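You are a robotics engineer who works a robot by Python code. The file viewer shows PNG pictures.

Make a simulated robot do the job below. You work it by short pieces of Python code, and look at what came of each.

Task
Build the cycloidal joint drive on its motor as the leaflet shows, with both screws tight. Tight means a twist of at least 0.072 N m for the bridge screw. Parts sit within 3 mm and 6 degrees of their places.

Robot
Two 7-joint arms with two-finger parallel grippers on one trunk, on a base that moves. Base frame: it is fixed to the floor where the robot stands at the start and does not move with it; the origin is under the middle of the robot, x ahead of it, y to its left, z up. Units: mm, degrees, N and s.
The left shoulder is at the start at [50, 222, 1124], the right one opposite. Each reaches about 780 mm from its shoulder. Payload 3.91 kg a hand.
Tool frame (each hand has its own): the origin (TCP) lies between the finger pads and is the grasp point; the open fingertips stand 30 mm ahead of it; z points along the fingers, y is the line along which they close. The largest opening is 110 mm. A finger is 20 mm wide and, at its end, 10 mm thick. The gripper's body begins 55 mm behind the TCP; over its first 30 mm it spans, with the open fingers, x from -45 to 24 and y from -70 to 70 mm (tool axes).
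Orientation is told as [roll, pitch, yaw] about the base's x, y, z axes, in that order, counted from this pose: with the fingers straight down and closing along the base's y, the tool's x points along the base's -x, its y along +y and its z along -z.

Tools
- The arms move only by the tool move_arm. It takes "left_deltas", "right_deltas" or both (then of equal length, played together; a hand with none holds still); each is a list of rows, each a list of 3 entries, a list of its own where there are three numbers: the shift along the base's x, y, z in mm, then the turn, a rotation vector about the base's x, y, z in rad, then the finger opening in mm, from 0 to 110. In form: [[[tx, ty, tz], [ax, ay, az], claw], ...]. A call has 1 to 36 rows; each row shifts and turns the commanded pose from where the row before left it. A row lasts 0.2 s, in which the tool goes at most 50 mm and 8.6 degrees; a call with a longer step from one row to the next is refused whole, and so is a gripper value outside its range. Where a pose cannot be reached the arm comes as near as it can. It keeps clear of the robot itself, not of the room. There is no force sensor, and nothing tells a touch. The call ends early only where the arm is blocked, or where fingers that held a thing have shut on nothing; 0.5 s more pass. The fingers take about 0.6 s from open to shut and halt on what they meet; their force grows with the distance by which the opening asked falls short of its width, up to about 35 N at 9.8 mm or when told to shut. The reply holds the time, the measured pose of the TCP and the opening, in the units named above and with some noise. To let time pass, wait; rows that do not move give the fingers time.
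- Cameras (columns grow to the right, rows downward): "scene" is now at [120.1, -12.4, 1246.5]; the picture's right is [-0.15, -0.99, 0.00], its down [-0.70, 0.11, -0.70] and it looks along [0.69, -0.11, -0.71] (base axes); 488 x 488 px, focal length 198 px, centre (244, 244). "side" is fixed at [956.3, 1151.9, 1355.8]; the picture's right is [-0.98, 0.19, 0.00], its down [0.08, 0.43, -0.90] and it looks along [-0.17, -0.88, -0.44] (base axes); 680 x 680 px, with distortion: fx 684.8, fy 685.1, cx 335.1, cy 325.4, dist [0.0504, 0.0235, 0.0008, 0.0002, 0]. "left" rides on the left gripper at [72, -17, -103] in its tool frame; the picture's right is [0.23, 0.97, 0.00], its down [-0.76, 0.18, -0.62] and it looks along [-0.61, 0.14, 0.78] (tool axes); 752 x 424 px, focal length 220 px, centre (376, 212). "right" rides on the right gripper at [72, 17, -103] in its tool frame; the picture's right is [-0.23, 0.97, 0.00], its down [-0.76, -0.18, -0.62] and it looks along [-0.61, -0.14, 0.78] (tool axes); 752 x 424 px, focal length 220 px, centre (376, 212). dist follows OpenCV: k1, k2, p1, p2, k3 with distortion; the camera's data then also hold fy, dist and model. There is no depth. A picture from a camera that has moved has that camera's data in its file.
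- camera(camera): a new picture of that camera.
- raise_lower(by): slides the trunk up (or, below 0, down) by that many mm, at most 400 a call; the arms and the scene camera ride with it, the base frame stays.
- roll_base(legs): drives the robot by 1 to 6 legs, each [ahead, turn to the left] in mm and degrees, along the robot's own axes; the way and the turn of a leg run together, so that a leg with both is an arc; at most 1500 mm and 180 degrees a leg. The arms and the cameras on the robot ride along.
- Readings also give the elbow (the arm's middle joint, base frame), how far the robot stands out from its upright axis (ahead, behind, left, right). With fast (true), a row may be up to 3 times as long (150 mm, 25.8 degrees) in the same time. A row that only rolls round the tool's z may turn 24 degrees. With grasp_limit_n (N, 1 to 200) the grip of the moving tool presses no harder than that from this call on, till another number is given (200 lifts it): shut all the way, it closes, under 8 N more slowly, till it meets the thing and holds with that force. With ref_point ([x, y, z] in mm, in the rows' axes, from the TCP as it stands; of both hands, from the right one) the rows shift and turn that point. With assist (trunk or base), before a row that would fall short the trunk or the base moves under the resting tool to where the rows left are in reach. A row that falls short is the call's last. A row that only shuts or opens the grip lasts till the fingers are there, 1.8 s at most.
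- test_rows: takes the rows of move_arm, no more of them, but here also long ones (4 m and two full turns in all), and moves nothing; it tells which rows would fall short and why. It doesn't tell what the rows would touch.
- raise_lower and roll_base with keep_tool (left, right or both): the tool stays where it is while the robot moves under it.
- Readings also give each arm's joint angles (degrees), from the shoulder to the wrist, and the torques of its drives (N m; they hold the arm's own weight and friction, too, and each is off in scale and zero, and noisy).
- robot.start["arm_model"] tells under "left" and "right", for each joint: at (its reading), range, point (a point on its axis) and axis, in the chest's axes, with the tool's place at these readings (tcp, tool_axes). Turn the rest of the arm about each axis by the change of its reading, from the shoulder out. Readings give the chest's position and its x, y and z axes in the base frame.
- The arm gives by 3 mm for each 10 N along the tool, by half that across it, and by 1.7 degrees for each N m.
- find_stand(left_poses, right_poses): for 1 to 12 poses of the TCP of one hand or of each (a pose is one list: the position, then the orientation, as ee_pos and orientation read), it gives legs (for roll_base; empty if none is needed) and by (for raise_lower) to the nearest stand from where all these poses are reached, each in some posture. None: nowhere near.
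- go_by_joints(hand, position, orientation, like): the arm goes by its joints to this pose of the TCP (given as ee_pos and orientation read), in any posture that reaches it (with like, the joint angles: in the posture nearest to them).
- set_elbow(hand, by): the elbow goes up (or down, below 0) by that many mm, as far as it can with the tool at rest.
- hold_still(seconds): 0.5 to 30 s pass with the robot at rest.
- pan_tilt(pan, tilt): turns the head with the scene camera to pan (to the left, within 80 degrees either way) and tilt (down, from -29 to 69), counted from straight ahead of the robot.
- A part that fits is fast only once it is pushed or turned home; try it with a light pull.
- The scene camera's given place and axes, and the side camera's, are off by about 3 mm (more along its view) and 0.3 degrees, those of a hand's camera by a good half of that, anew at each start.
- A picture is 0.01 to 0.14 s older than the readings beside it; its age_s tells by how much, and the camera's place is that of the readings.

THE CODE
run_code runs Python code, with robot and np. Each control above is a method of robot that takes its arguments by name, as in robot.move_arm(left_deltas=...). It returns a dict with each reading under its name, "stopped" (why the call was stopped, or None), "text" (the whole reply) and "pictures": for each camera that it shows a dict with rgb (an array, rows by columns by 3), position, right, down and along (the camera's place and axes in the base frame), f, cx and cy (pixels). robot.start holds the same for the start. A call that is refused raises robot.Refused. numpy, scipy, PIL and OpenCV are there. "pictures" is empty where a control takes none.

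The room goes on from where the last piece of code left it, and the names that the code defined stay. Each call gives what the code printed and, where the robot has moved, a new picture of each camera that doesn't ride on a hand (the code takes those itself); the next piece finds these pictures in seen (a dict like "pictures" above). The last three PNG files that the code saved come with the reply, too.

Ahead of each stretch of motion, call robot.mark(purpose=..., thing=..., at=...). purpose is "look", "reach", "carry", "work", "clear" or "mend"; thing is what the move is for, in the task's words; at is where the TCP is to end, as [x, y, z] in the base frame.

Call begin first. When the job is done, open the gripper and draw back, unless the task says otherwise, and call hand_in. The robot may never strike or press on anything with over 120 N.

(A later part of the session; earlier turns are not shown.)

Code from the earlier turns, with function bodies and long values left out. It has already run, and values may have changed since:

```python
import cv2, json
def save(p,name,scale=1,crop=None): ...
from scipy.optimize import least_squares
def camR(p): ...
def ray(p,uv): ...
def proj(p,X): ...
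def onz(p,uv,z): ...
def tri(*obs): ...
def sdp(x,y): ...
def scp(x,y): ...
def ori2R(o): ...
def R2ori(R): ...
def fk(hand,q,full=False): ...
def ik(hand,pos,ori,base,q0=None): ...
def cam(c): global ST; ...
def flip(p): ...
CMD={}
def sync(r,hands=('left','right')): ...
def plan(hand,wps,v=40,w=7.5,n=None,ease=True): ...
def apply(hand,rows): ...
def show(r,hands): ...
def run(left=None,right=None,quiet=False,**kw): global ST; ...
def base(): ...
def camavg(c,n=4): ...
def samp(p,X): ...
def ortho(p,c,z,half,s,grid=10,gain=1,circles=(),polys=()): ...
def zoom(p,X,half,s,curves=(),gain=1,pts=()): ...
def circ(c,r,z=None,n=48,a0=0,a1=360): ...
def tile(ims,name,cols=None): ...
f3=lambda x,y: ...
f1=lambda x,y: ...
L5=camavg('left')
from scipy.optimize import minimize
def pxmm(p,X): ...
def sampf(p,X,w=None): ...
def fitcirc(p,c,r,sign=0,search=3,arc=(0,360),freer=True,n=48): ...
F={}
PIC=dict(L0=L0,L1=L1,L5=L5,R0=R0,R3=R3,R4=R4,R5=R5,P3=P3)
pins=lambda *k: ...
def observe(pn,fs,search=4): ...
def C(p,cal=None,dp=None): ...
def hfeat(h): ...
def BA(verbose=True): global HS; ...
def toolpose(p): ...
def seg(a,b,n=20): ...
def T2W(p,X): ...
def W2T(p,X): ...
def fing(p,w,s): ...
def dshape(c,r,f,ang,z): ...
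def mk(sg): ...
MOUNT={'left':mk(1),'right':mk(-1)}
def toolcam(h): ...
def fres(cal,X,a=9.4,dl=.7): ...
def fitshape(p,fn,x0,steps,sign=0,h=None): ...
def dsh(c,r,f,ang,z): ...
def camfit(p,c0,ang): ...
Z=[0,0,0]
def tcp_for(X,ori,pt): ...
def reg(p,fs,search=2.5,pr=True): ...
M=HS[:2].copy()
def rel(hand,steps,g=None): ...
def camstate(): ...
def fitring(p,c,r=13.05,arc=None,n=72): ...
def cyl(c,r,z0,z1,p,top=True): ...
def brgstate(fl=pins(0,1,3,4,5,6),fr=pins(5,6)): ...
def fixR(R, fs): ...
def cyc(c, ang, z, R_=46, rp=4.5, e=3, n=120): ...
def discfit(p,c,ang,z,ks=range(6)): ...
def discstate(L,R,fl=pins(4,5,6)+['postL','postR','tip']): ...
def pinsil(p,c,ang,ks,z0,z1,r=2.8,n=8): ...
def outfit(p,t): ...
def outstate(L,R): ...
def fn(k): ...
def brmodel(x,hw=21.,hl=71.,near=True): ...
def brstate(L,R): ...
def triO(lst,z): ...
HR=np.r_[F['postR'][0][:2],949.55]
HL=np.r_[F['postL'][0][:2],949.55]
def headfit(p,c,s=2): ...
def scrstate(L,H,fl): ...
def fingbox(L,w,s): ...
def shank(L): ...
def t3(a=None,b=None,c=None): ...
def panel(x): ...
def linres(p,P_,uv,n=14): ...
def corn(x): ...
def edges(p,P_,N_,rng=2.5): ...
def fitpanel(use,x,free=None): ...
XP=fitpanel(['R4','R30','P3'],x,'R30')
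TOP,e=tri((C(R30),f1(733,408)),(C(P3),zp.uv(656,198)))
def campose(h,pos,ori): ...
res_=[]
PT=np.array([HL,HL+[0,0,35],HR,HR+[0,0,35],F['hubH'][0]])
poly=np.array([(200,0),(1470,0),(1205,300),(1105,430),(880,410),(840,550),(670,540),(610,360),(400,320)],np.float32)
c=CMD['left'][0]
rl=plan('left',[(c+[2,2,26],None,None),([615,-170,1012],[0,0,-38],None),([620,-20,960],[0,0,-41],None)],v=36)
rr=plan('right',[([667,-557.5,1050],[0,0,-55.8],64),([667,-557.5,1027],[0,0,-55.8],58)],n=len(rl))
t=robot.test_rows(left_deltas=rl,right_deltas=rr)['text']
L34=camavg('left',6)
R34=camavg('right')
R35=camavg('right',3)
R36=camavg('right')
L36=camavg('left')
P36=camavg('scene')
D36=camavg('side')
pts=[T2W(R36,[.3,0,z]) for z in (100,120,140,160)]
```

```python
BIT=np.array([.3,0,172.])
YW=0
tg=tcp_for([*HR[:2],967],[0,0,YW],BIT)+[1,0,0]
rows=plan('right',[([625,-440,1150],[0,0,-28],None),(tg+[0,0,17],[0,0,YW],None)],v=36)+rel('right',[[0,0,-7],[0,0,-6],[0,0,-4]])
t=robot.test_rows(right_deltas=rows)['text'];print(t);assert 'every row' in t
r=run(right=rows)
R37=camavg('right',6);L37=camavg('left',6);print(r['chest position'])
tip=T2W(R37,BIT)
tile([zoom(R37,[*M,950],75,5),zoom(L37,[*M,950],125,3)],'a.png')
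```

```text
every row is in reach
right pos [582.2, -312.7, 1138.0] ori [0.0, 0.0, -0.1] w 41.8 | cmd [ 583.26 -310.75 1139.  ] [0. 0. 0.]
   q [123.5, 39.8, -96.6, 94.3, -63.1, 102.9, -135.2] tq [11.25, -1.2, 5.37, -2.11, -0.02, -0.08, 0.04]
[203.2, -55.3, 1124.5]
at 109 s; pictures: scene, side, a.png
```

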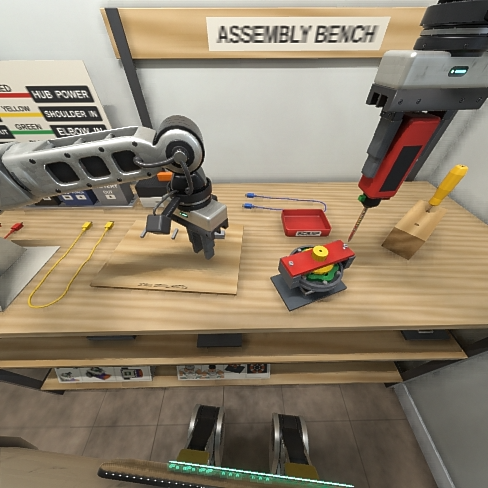

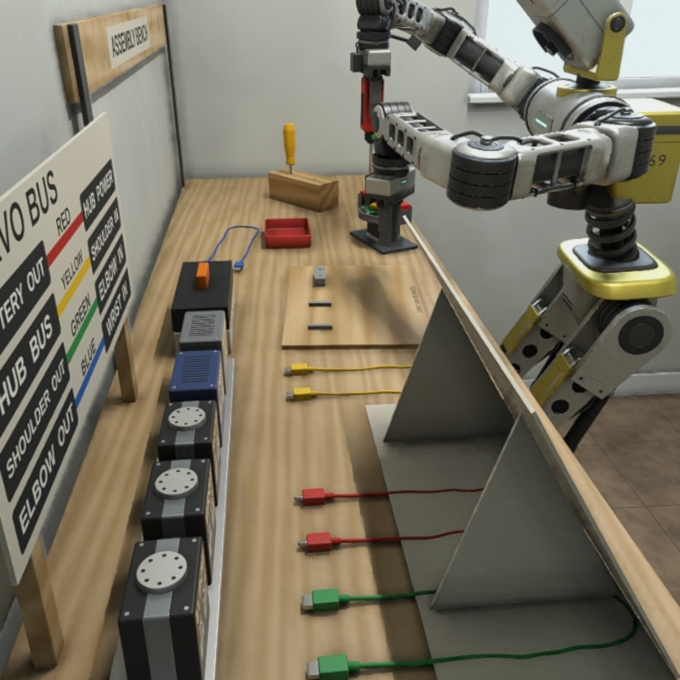

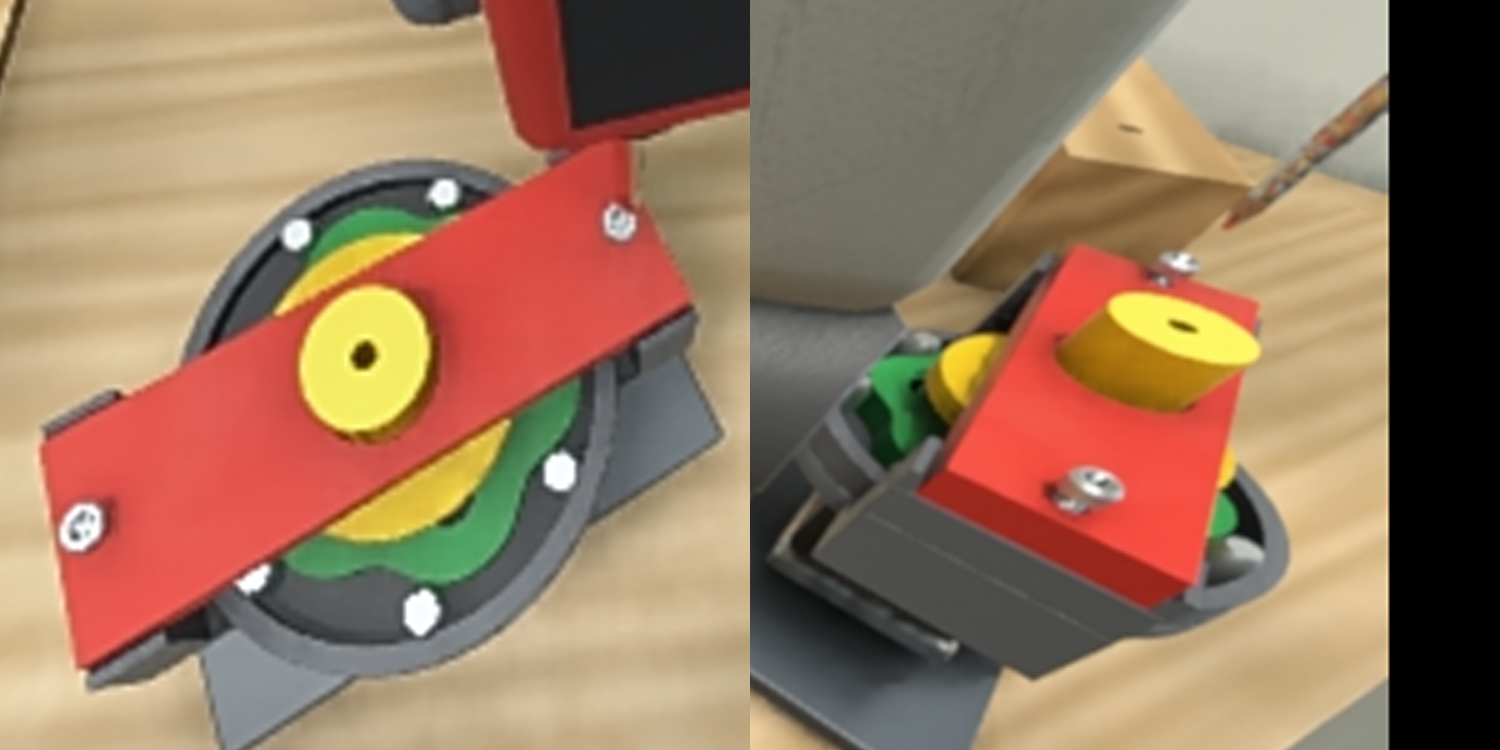

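```python
reg(R37,pins(1,2,5,6)+['hubH'])
def bridge_edges(x=(565.4,-249.0,949.55,-75.0)):
    e=np.array([np.cos(np.radians(x[3])),np.sin(np.radians(x[3])),0]);n=np.array([-e[1],e[0],0]);c=np.array(x[:3]);hw,hl=21.78,71.65
    P_=[];N_=[]
    for s in (1,-1):
        P_.append(seg(c-.95*hl*e+s*hw*n,c+(.9 if s>0 else .1)*hl*e+s*hw*n,24));N_.append(np.tile(s*n,(24,1)))
        P_.append(seg(c+s*hl*e-19*n,c+s*hl*e+19*n,20));N_.append(np.tile(s*e,(20,1)))
    return np.vstack(P_),np.vstack(N_)
BRX,s=fitshape(R37,lambda k:bridge_edges([k[0],k[1],949.55,k[2]]),[565.4,-249,-75],[.3,.3,.2]);print('bridge',BRX)
def regL(L,d0=None):
    P_,N_=bridge_edges([*BRX[:2],949.55,BRX[2]]);h=F['hubH'][0];q=circ(h,13.85,n=32);q2=circ(h,2.6,n=12)
    P_=np.vstack([P_,q,q2]);N_=np.vstack([N_,(q-h)/13.85,(q2-h)/2.6])
    def sc_(d,hh):
        L['dp']=np.r_[d,0,0,0];e=np.linalg.norm(sampf(L,P_-hh*N_)-sampf(L,P_+hh*N_),axis=-1);return -np.sqrt(e+4).mean()
    d=np.zeros(3) if d0 is None else d0
    for hh in (1.5,.6): d=minimize(sc_,d,args=(hh,),method='Nelder-Mead',options=dict(initial_simplex=np.vstack([d,d+hh*np.eye(3)]),xatol=.01,fatol=1e-4)).x
    L['dp']=np.r_[d,0,0,0];print('regL',d,C(L)['position'])
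regL(L37);regL(L34)
P37=camavg('scene',8);reg(P37,pins(5,6)+['hubH'])
def drvpose(R):
    t,Rt=toolpose(R);yaw=R2ori(Rt)[2];x=np.r_[T2W(R,[20.5,0,15]),0,0,yaw]
    for it in range(3):
        ed=edges(R,*panel(np.r_[x,25.8,63.9])[:2],rng=3.5 if it==0 else 2)
        x=least_squares(lambda y:linres(R,panel(np.r_[y,25.8,63.9])[0],ed),x,loss='soft_l1',f_scale=.2).x
    Rp=panel(np.r_[x,25.8,63.9])[2];tip=x[:3]+Rp@[20.3,0,-157]
    print('panel in tool',W2T(R,x[:3]),'axis',Rt.T@Rp[:,2]*100,'tip in tool',W2T(R,tip));return W2T(R,tip)
drvpose(R35);drvpose(R36);bt=drvpose(R37)
SR=np.r_[HR[:2],957];SL=np.r_[HL[:2],957]
for S in (SR,SL):
    c,rr_,_=fitcirc(R37,S,4.1,1,1.5);print('head',c-S,rr_)
tip=T2W(R37,BIT);print('tip',tip,tip-SR)
def bitview(R,L,P,S,name='a.png'):
    cv=[seg(T2W(R,BIT),T2W(R,BIT-[0,0,40]),21),circ(S,3.9,n=32)];m=S+[0,0,5]
    tile([zoom(R,m,16,20,cv),zoom(L,m,32,10,cv),zoom(P,m,16,20,cv),zoom(L,m,32,10)],name,2)
bitview(R37,L37,P37,SR)
```

```text
reg right [-1.28  0.06  0.02  0.    0.04  0.01] [0.05 0.03 0.09 0.13 0.04]
bridge [ 565.03 -249.01  -74.9 ]
regL [-0.93 -2.83 -1.43] [ 551.13   12.86 1061.43]
regL [-0.7  -1.87 -1.21] [ 550.66   13.82 1061.35]
reg scene [ 0.36 -0.41 -0.55 -0.   -0.    0.01] [0.12 0.12 0.22]
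panel in tool [20.89  0.1  14.88] axis [   0.23   -0.09 -100.  ] tip in tool [  0.22   0.28 171.83]
panel in tool [20.88  0.11 14.96] axis [   0.3    0.  -100. ] tip in tool [  0.12   0.1  171.9 ]
panel in tool [20.87  0.1  14.83] axis [   0.22   -0.04 -100.  ] tip in tool [  0.23   0.14 171.78]
head [-0.37  0.15  0.  ] 3.922058819922191
head [-0.07 -0.09  0.  ] 4.089882908170954
tip [ 580.6  -313.04  966.85] [-1.36 -2.29  9.85]
at 109 s; pictures: a.png
```

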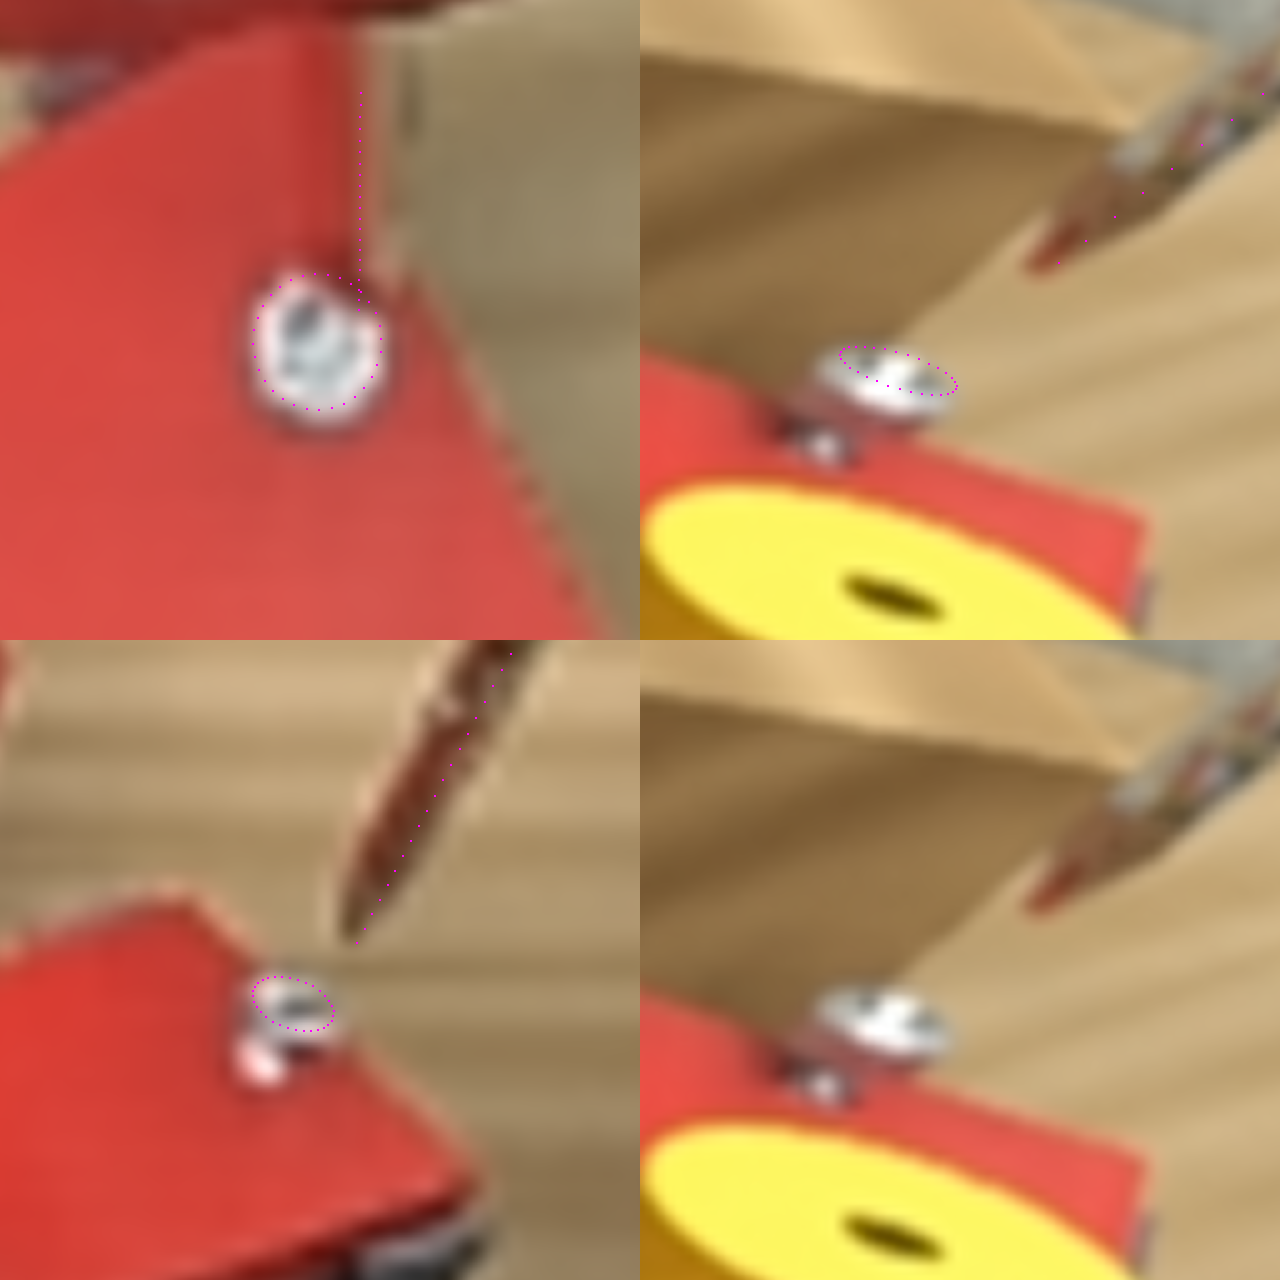

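```python
BIT=np.array([-.3,.15,172.7]);SR=np.r_[HR[:2]+[-.15,.1],956.7];SL=np.r_[HL[:2]+[0,-.1],956.7]
r=run(right=rel('right',[[.5,1.6,-3],[.1,.3,-3],[0,0,-1.8]]))
LFIX={k:L37[k] for k in ('position','right','down','along','dp')}
def look(S,fr=None,name='a.png'):
    R=camavg('right',3);L=camavg('left',3);P=camavg('scene',3)
    reg(R,fr or pins(1,2,5,6)+['hubH']);L.update(LFIX);regL(L,LFIX['dp'][:3].copy());reg(P,pins(5,6)+['hubH'],pr=False)
    tip=T2W(R,BIT);print('tip',tip,'err',tip-S,R2ori(toolpose(R)[1]));bitview(R,L,P,S,name);return R,L,P,tip-S
R38,L38,P38,e=look(SR)
```

```text
right pos [583.0, -309.9, 1131.3] ori [0.0, 0.0, -0.1] w 41.8 | cmd [ 583.86 -308.85 1131.2 ] [0. 0. 0.]
   q [122.7, 39.9, -96.8, 95.3, -63.6, 101.8, -134.6] tq [10.9, -1.62, 4.94, -1.88, 0.02, -0.14, 0.01]
reg right [-0.11  0.47  0.28  0.01 -0.04  0.08] [0.08 0.08 0.08 0.06 0.11]
regL [-0.84 -2.76 -1.39] [ 551.22   12.93 1061.48]
tip [ 582.03 -310.17  958.43] err [0.22 0.48 1.73] [ 0.    0.04 -0.11]
at 110 s; pictures: scene, side, a.png
```

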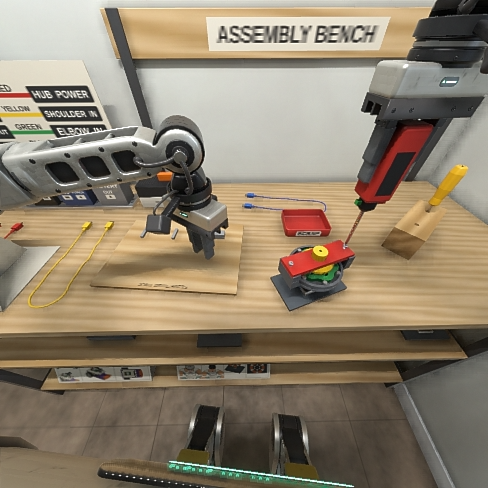

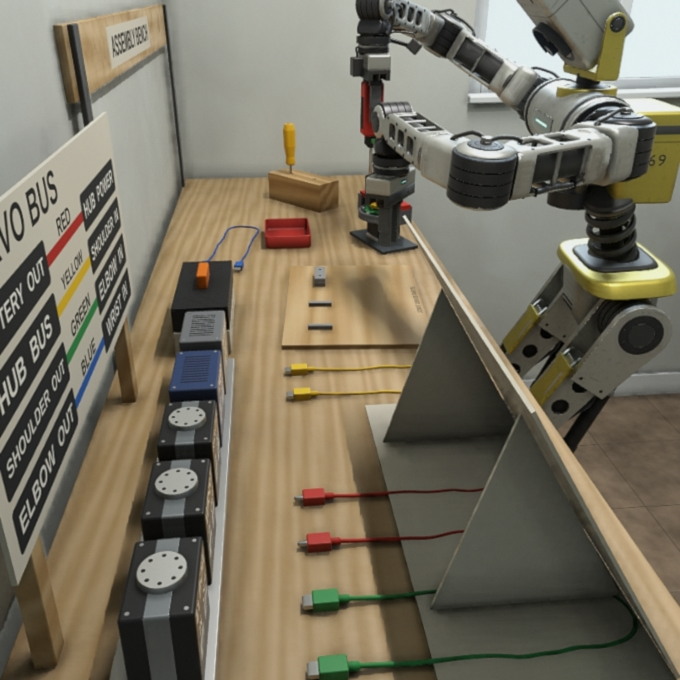

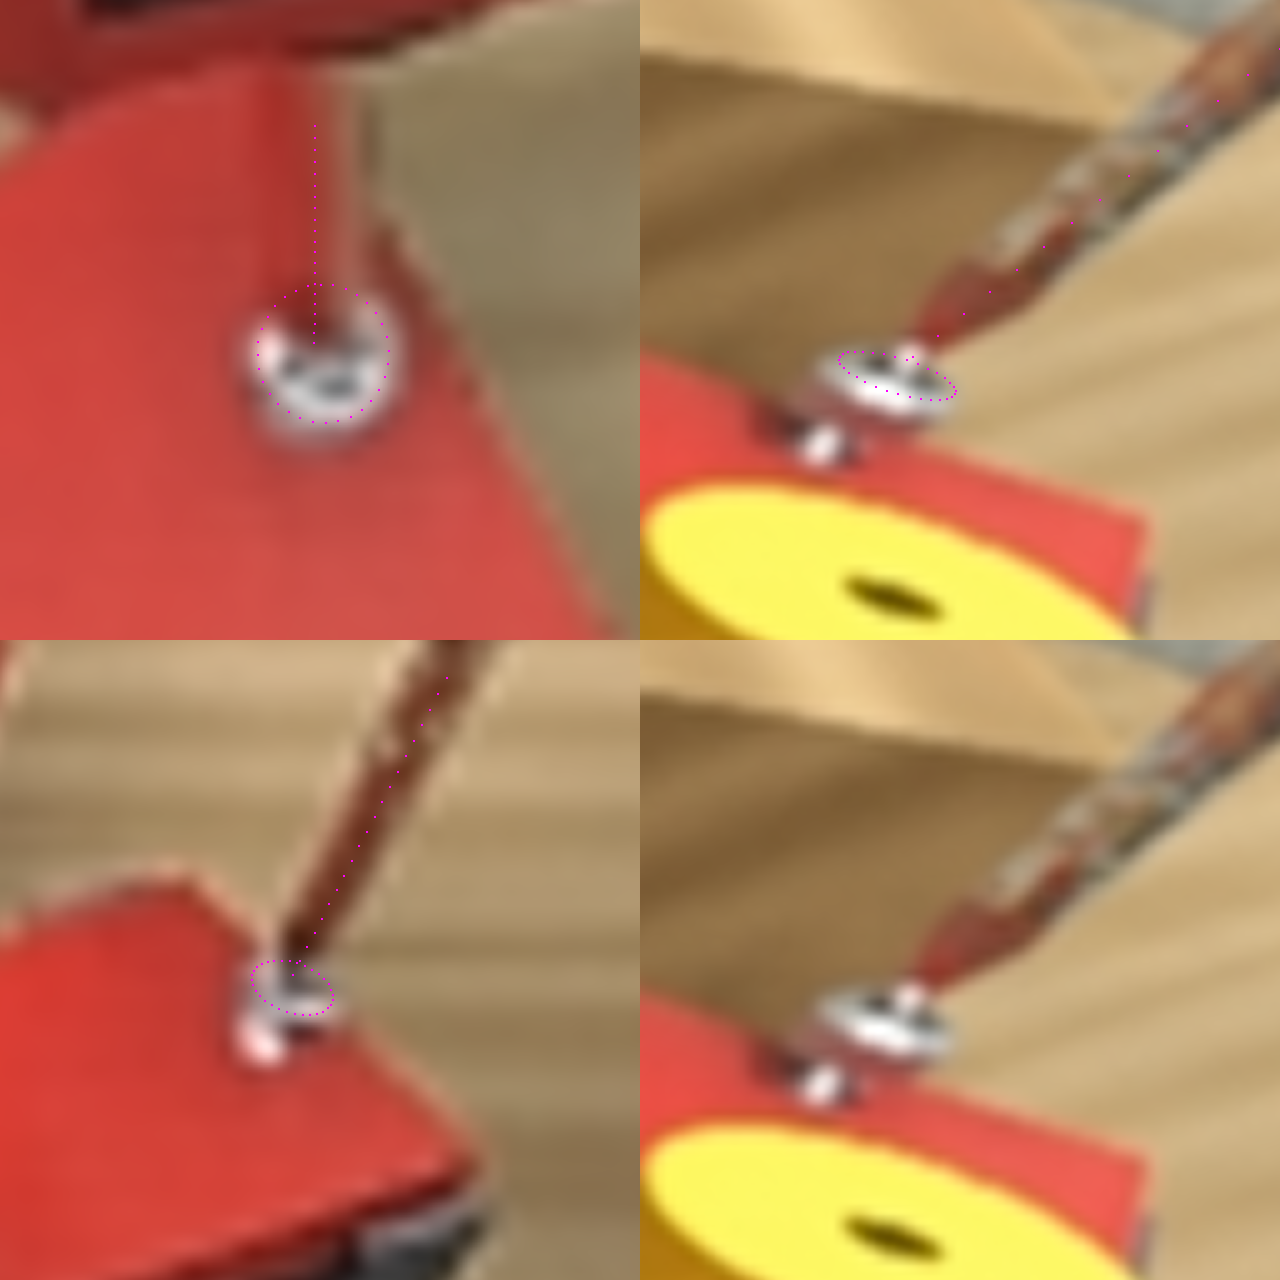

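```python
robot.mark(purpose='work',thing='right bridge screw',at=[582,-310.7,1122])
r=run(right=rel('right',[[-.2,-.5,-1.5],[0,0,-1.5],[0,0,-1.3],[0,0,-1.2],[0,0,-1.2],[0,0,-1.2]]))
R39,L39,P39,e=look(SR)
```

```text
right pos [582.5, -309.3, 1128.2] ori [-0.2, -0.1, -0.2] w 41.8 | cmd [ 583.66 -309.35 1123.3 ] [0. 0. 0.]
   q [122.3, 40.1, -96.8, 95.7, -64.0, 101.6, -134.5] tq [7.93, -1.51, 3.26, -0.82, 0.04, -0.39, 0.1]
reg right [-0.52 -0.99 -0.54 -0.02  0.01  0.03] [0.09 0.01 0.02 0.04 0.1 ]
regL [-1.19 -2.69 -1.24] [ 550.86   13.   1061.63]
tip [ 581.58 -310.83  954.83] err [-0.23 -0.18 -1.87] [-0.26 -0.04 -0.12]
at 116 s; pictures: scene, side, a.png
```

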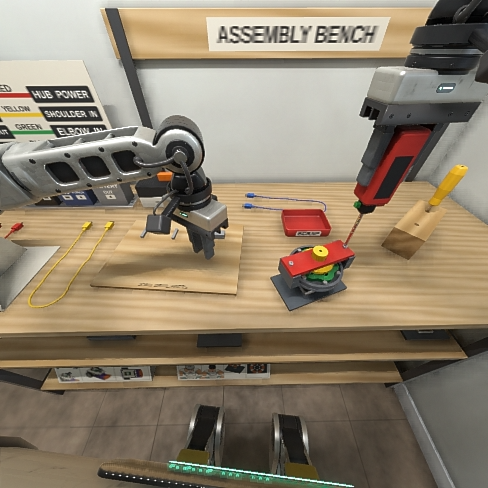

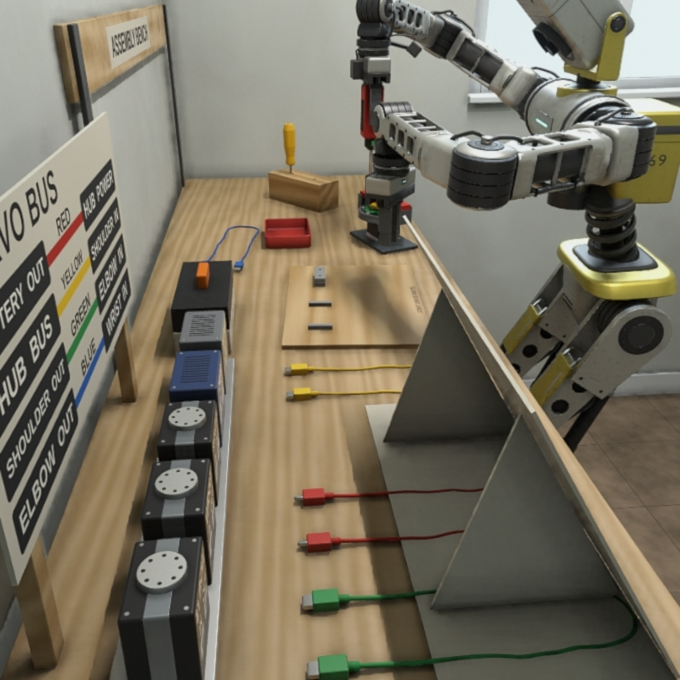

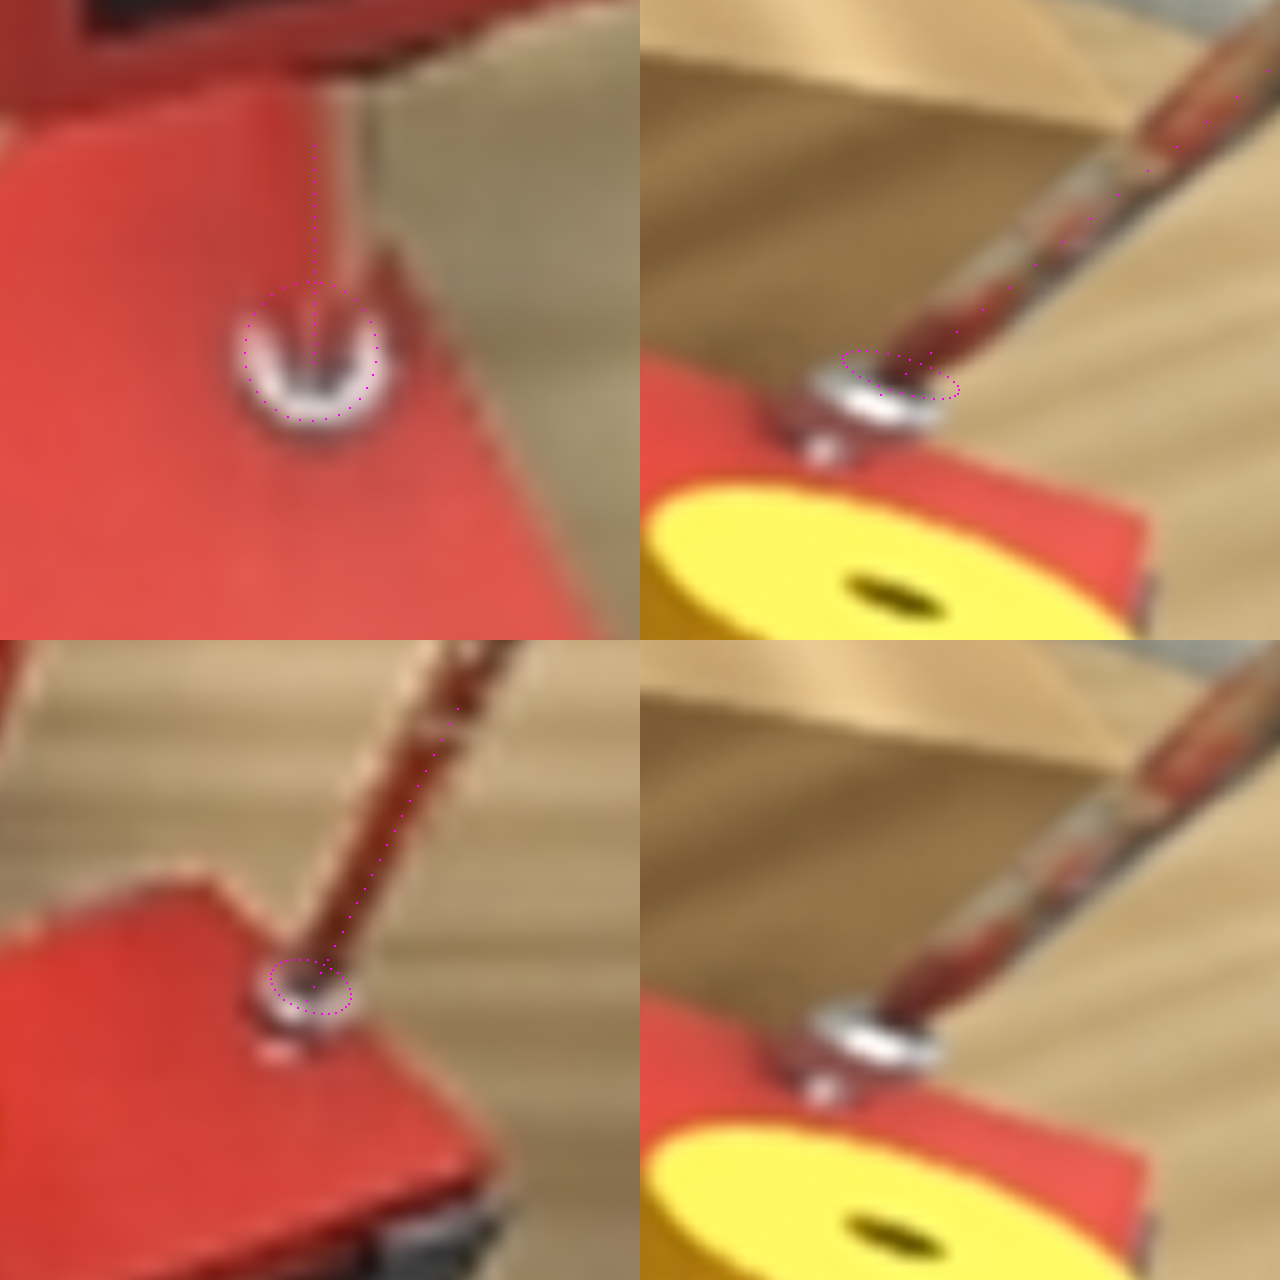

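```python
def Lshot():
    L=cam('left');L['cam']='left';L.update(LFIX);return L
def strip(Ls,S,name='a.png',half=20,s=10,cols=4):
    cv=[circ([*S[:2],949.55],4,n=24),circ([*S[:2],952.75],3.9,n=24)]
    tile([zoom(L,S-[0,0,1],half,s,cv) for L in Ls],name,cols)
Ls=[L38,L39]+[Lshot() for i in range(6)]
strip(Ls,SR)
r=robot.hold_still(seconds=.5);show(r,['right']);print(r['time_s'])
```

```text
right pos [582.1, -309.5, 1125.8] ori [-0.1, -0.1, -0.2] w 41.8 | cmd [ 583.66 -309.35 1123.3 ] [0. 0. 0.]
   q [122.2, 40.2, -96.9, 96.1, -64.2, 101.3, -134.4] tq [9.86, -1.6, 4.33, -1.29, 0.16, -0.14, 0.03]
122.1
at 122 s; pictures: scene, side, a.png
```

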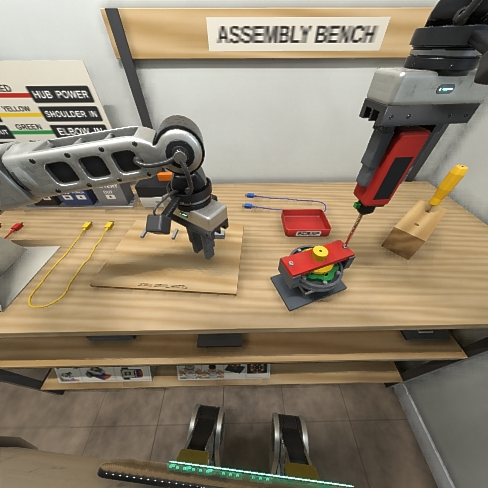

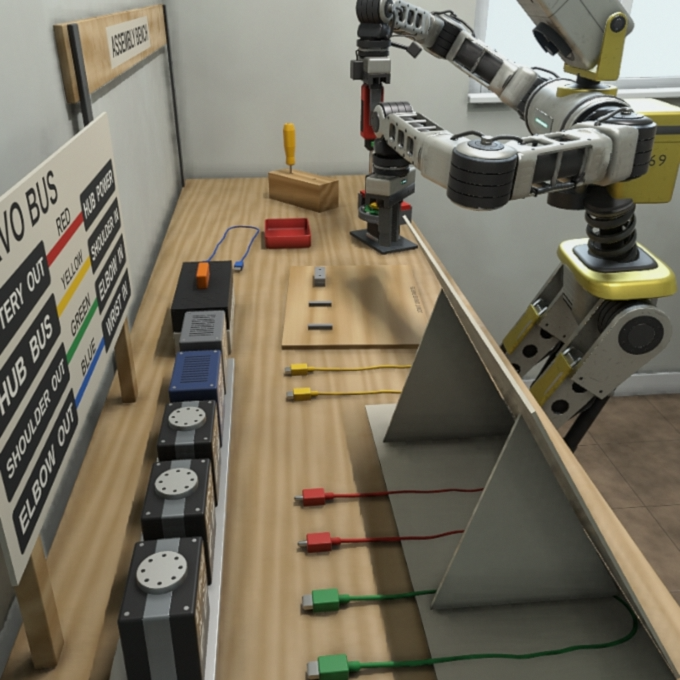

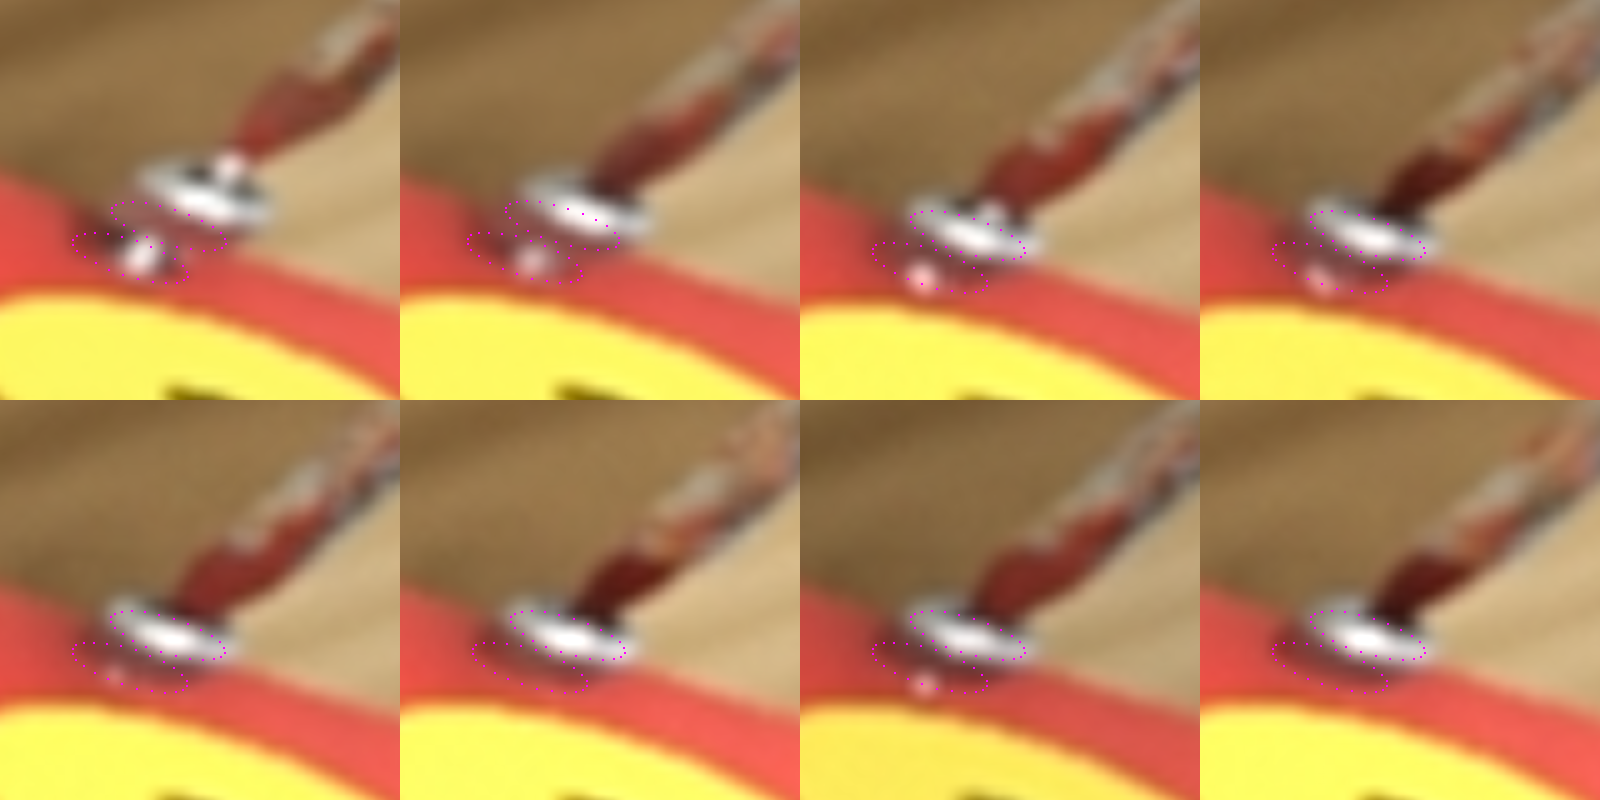

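```python
r=run(right=rel('right',[[0,0,-1.5],[0,0,-1.5],[0,0,-1.3],[0,0,-1.2]]))
Ls=[]
for i in range(8):
    r=robot.hold_still(seconds=.5);Ls.append(Lshot());print(r['time_s'],r['right_ee_pos'],r['right_orientation'],r['right_joint torques'],r['right_joint angles'][6])
strip(Ls,SR)
```

```text
right pos [582.2, -309.3, 1125.4] ori [-0.2, -0.1, -0.2] w 41.8 | cmd [ 583.66 -309.35 1117.8 ] [0. 0. 0.]
   q [121.9, 40.2, -96.9, 96.0, -64.3, 101.3, -134.4] tq [5.51, -2.22, 1.73, -0.39, -0.11, -0.51, 0.02]
123.9 [582.4, -310.2, 1124.1] [-0.2, 0.0, 1.2] [6.01, -1.47, 2.15, -0.91, -0.19, -0.46, 0.62] -135.6
124.5 [582.3, -310.1, 1124.1] [-0.4, 0.0, 1.0] [7.13, -1.25, 2.08, -0.87, -0.01, -0.46, 0.52] -135.5
125.1 [582.2, -310.1, 1124.1] [-0.2, 0.0, 0.8] [6.85, -1.93, 1.65, -0.93, -0.05, -0.42, 0.41] -135.3
125.6 [582.2, -310.1, 1124.1] [-0.3, -0.1, 0.6] [6.7, -1.7, 1.94, -1.17, -0.05, -0.43, 0.38] -135.1
126.1 [582.2, -310.1, 1124.1] [-0.2, -0.1, 0.5] [6.83, -1.84, 2.06, -1.19, 0.0, -0.44, 0.36] -135.0
126.6 [582.2, -310.1, 1124.1] [-0.2, -0.1, 0.5] [6.9, -1.63, 1.84, -1.23, -0.01, -0.38, 0.28] -135.0
127.1 [582.2, -310.1, 1124.1] [-0.2, 0.0, 0.4] [6.6, -2.0, 1.82, -1.08, -0.06, -0.44, 0.25] -134.9
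127.6 [582.3, -310.2, 1124.1] [-0.2, 0.0, 0.4] [6.89, -1.91, 1.98, -0.98, 0.0, -0.43, 0.24] -134.9
at 128 s; pictures: scene, side, a.png
```

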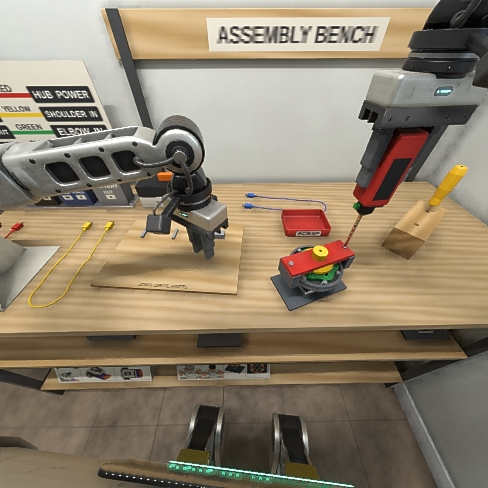

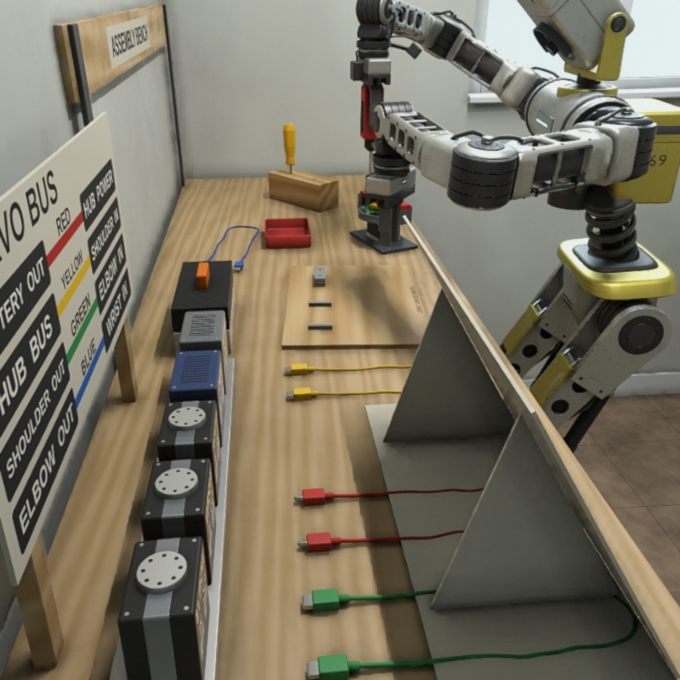

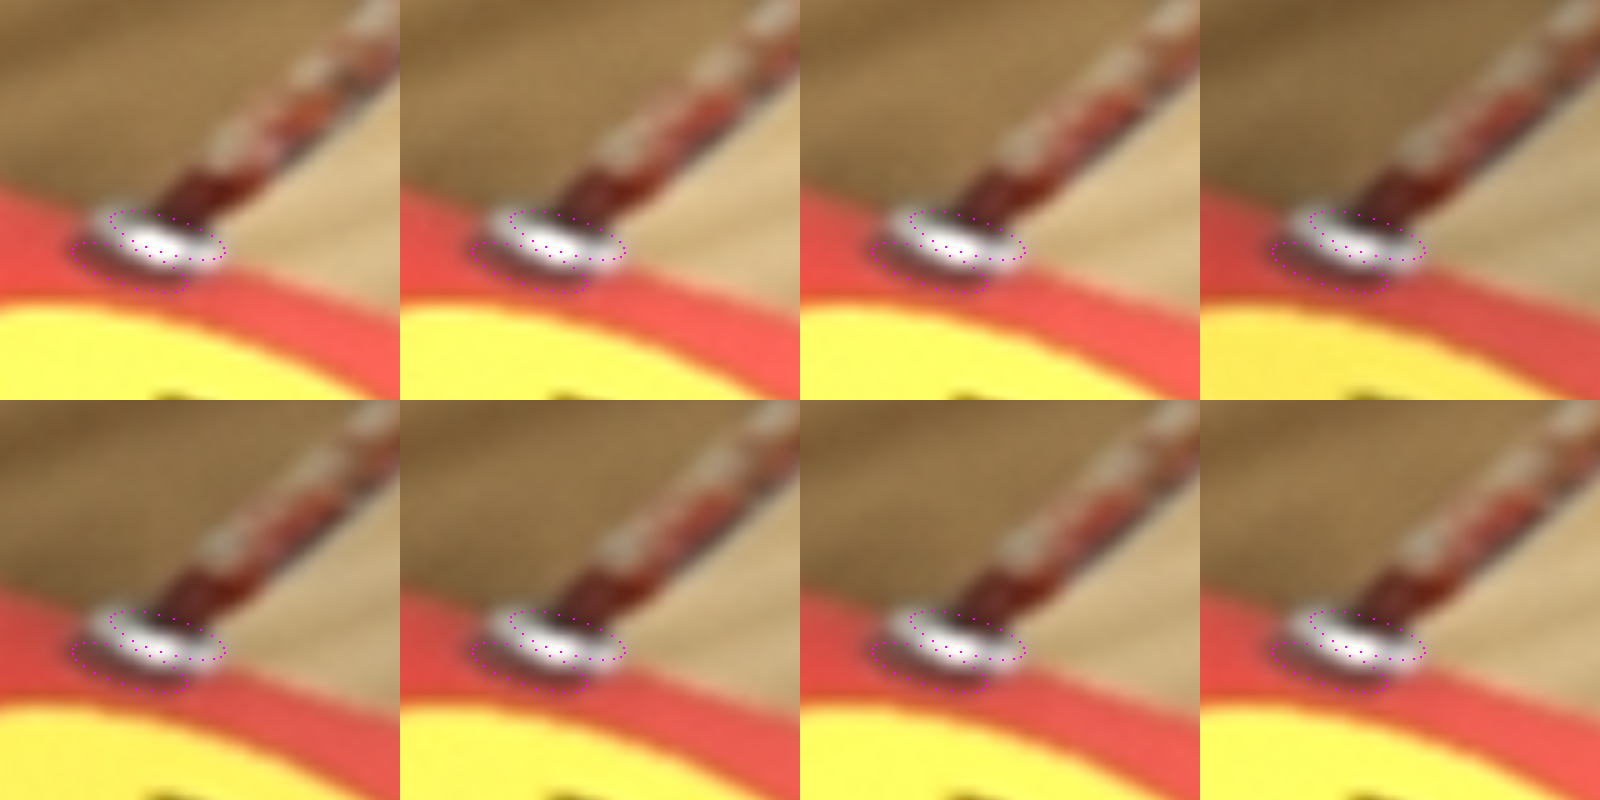

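```python
tg=tcp_for(SL+[0,0,5],[0,0,5],BIT)+[1.8,.6,0]
robot.mark(purpose='reach',thing='left bridge screw',at=tg.tolist())
pre=rel('right',[[-.5,-.3,6],[-.5,-.3,8],[0,0,13]]);sv=list(CMD['right']);apply('right',pre)
rows=pre+plan('right',[([568,-255,1158],[0,0,2],None),(tg+[0,0,14],[0,0,5],None)],v=32)+rel('right',[[0,0,-6],[0,0,-5],[0,0,-3]]);CMD['right']=sv
t=robot.test_rows(right_deltas=rows)['text'];print(t);assert 'every row' in t
r=run(right=rows)
R40,L40,P40,e=look(SL,pins(5,6)+['hubH']);drvpose(R40)
tile([zoom(R40,[*M,950],75,5),zoom(L40,SR-[0,0,4],25,15,[circ([*SR[:2],949.55],4,n=24)])],'b.png')
```

```text
every row is in reach
right pos [550.0, -186.9, 1135.8] ori [0.2, -0.1, 4.8] w 41.8 | cmd [ 550.34 -186.96 1134.4 ] [0. 0. 5.]
   q [125.3, 25.5, -93.4, 99.8, -56.5, 96.0, -121.1] tq [10.36, 1.28, 4.6, -2.26, 0.04, -0.11, 0.06]
reg right [ 0.53 -0.06 -0.71  0.   -0.03  0.04] [0.08 0.21 0.1 ]
regL [-0.76 -1.93 -0.88] [ 551.3    13.76 1061.99]
tip [ 549.28 -186.79  962.95] err [0.45 0.6  6.25] [ 0.23 -0.17  4.93]
panel in tool [20.76  0.1  15.  ] axis [   0.05   -0.02 -100.  ] tip in tool [  0.38   0.07 171.99]
at 130 s; pictures: scene, side, a.png, b.png
```

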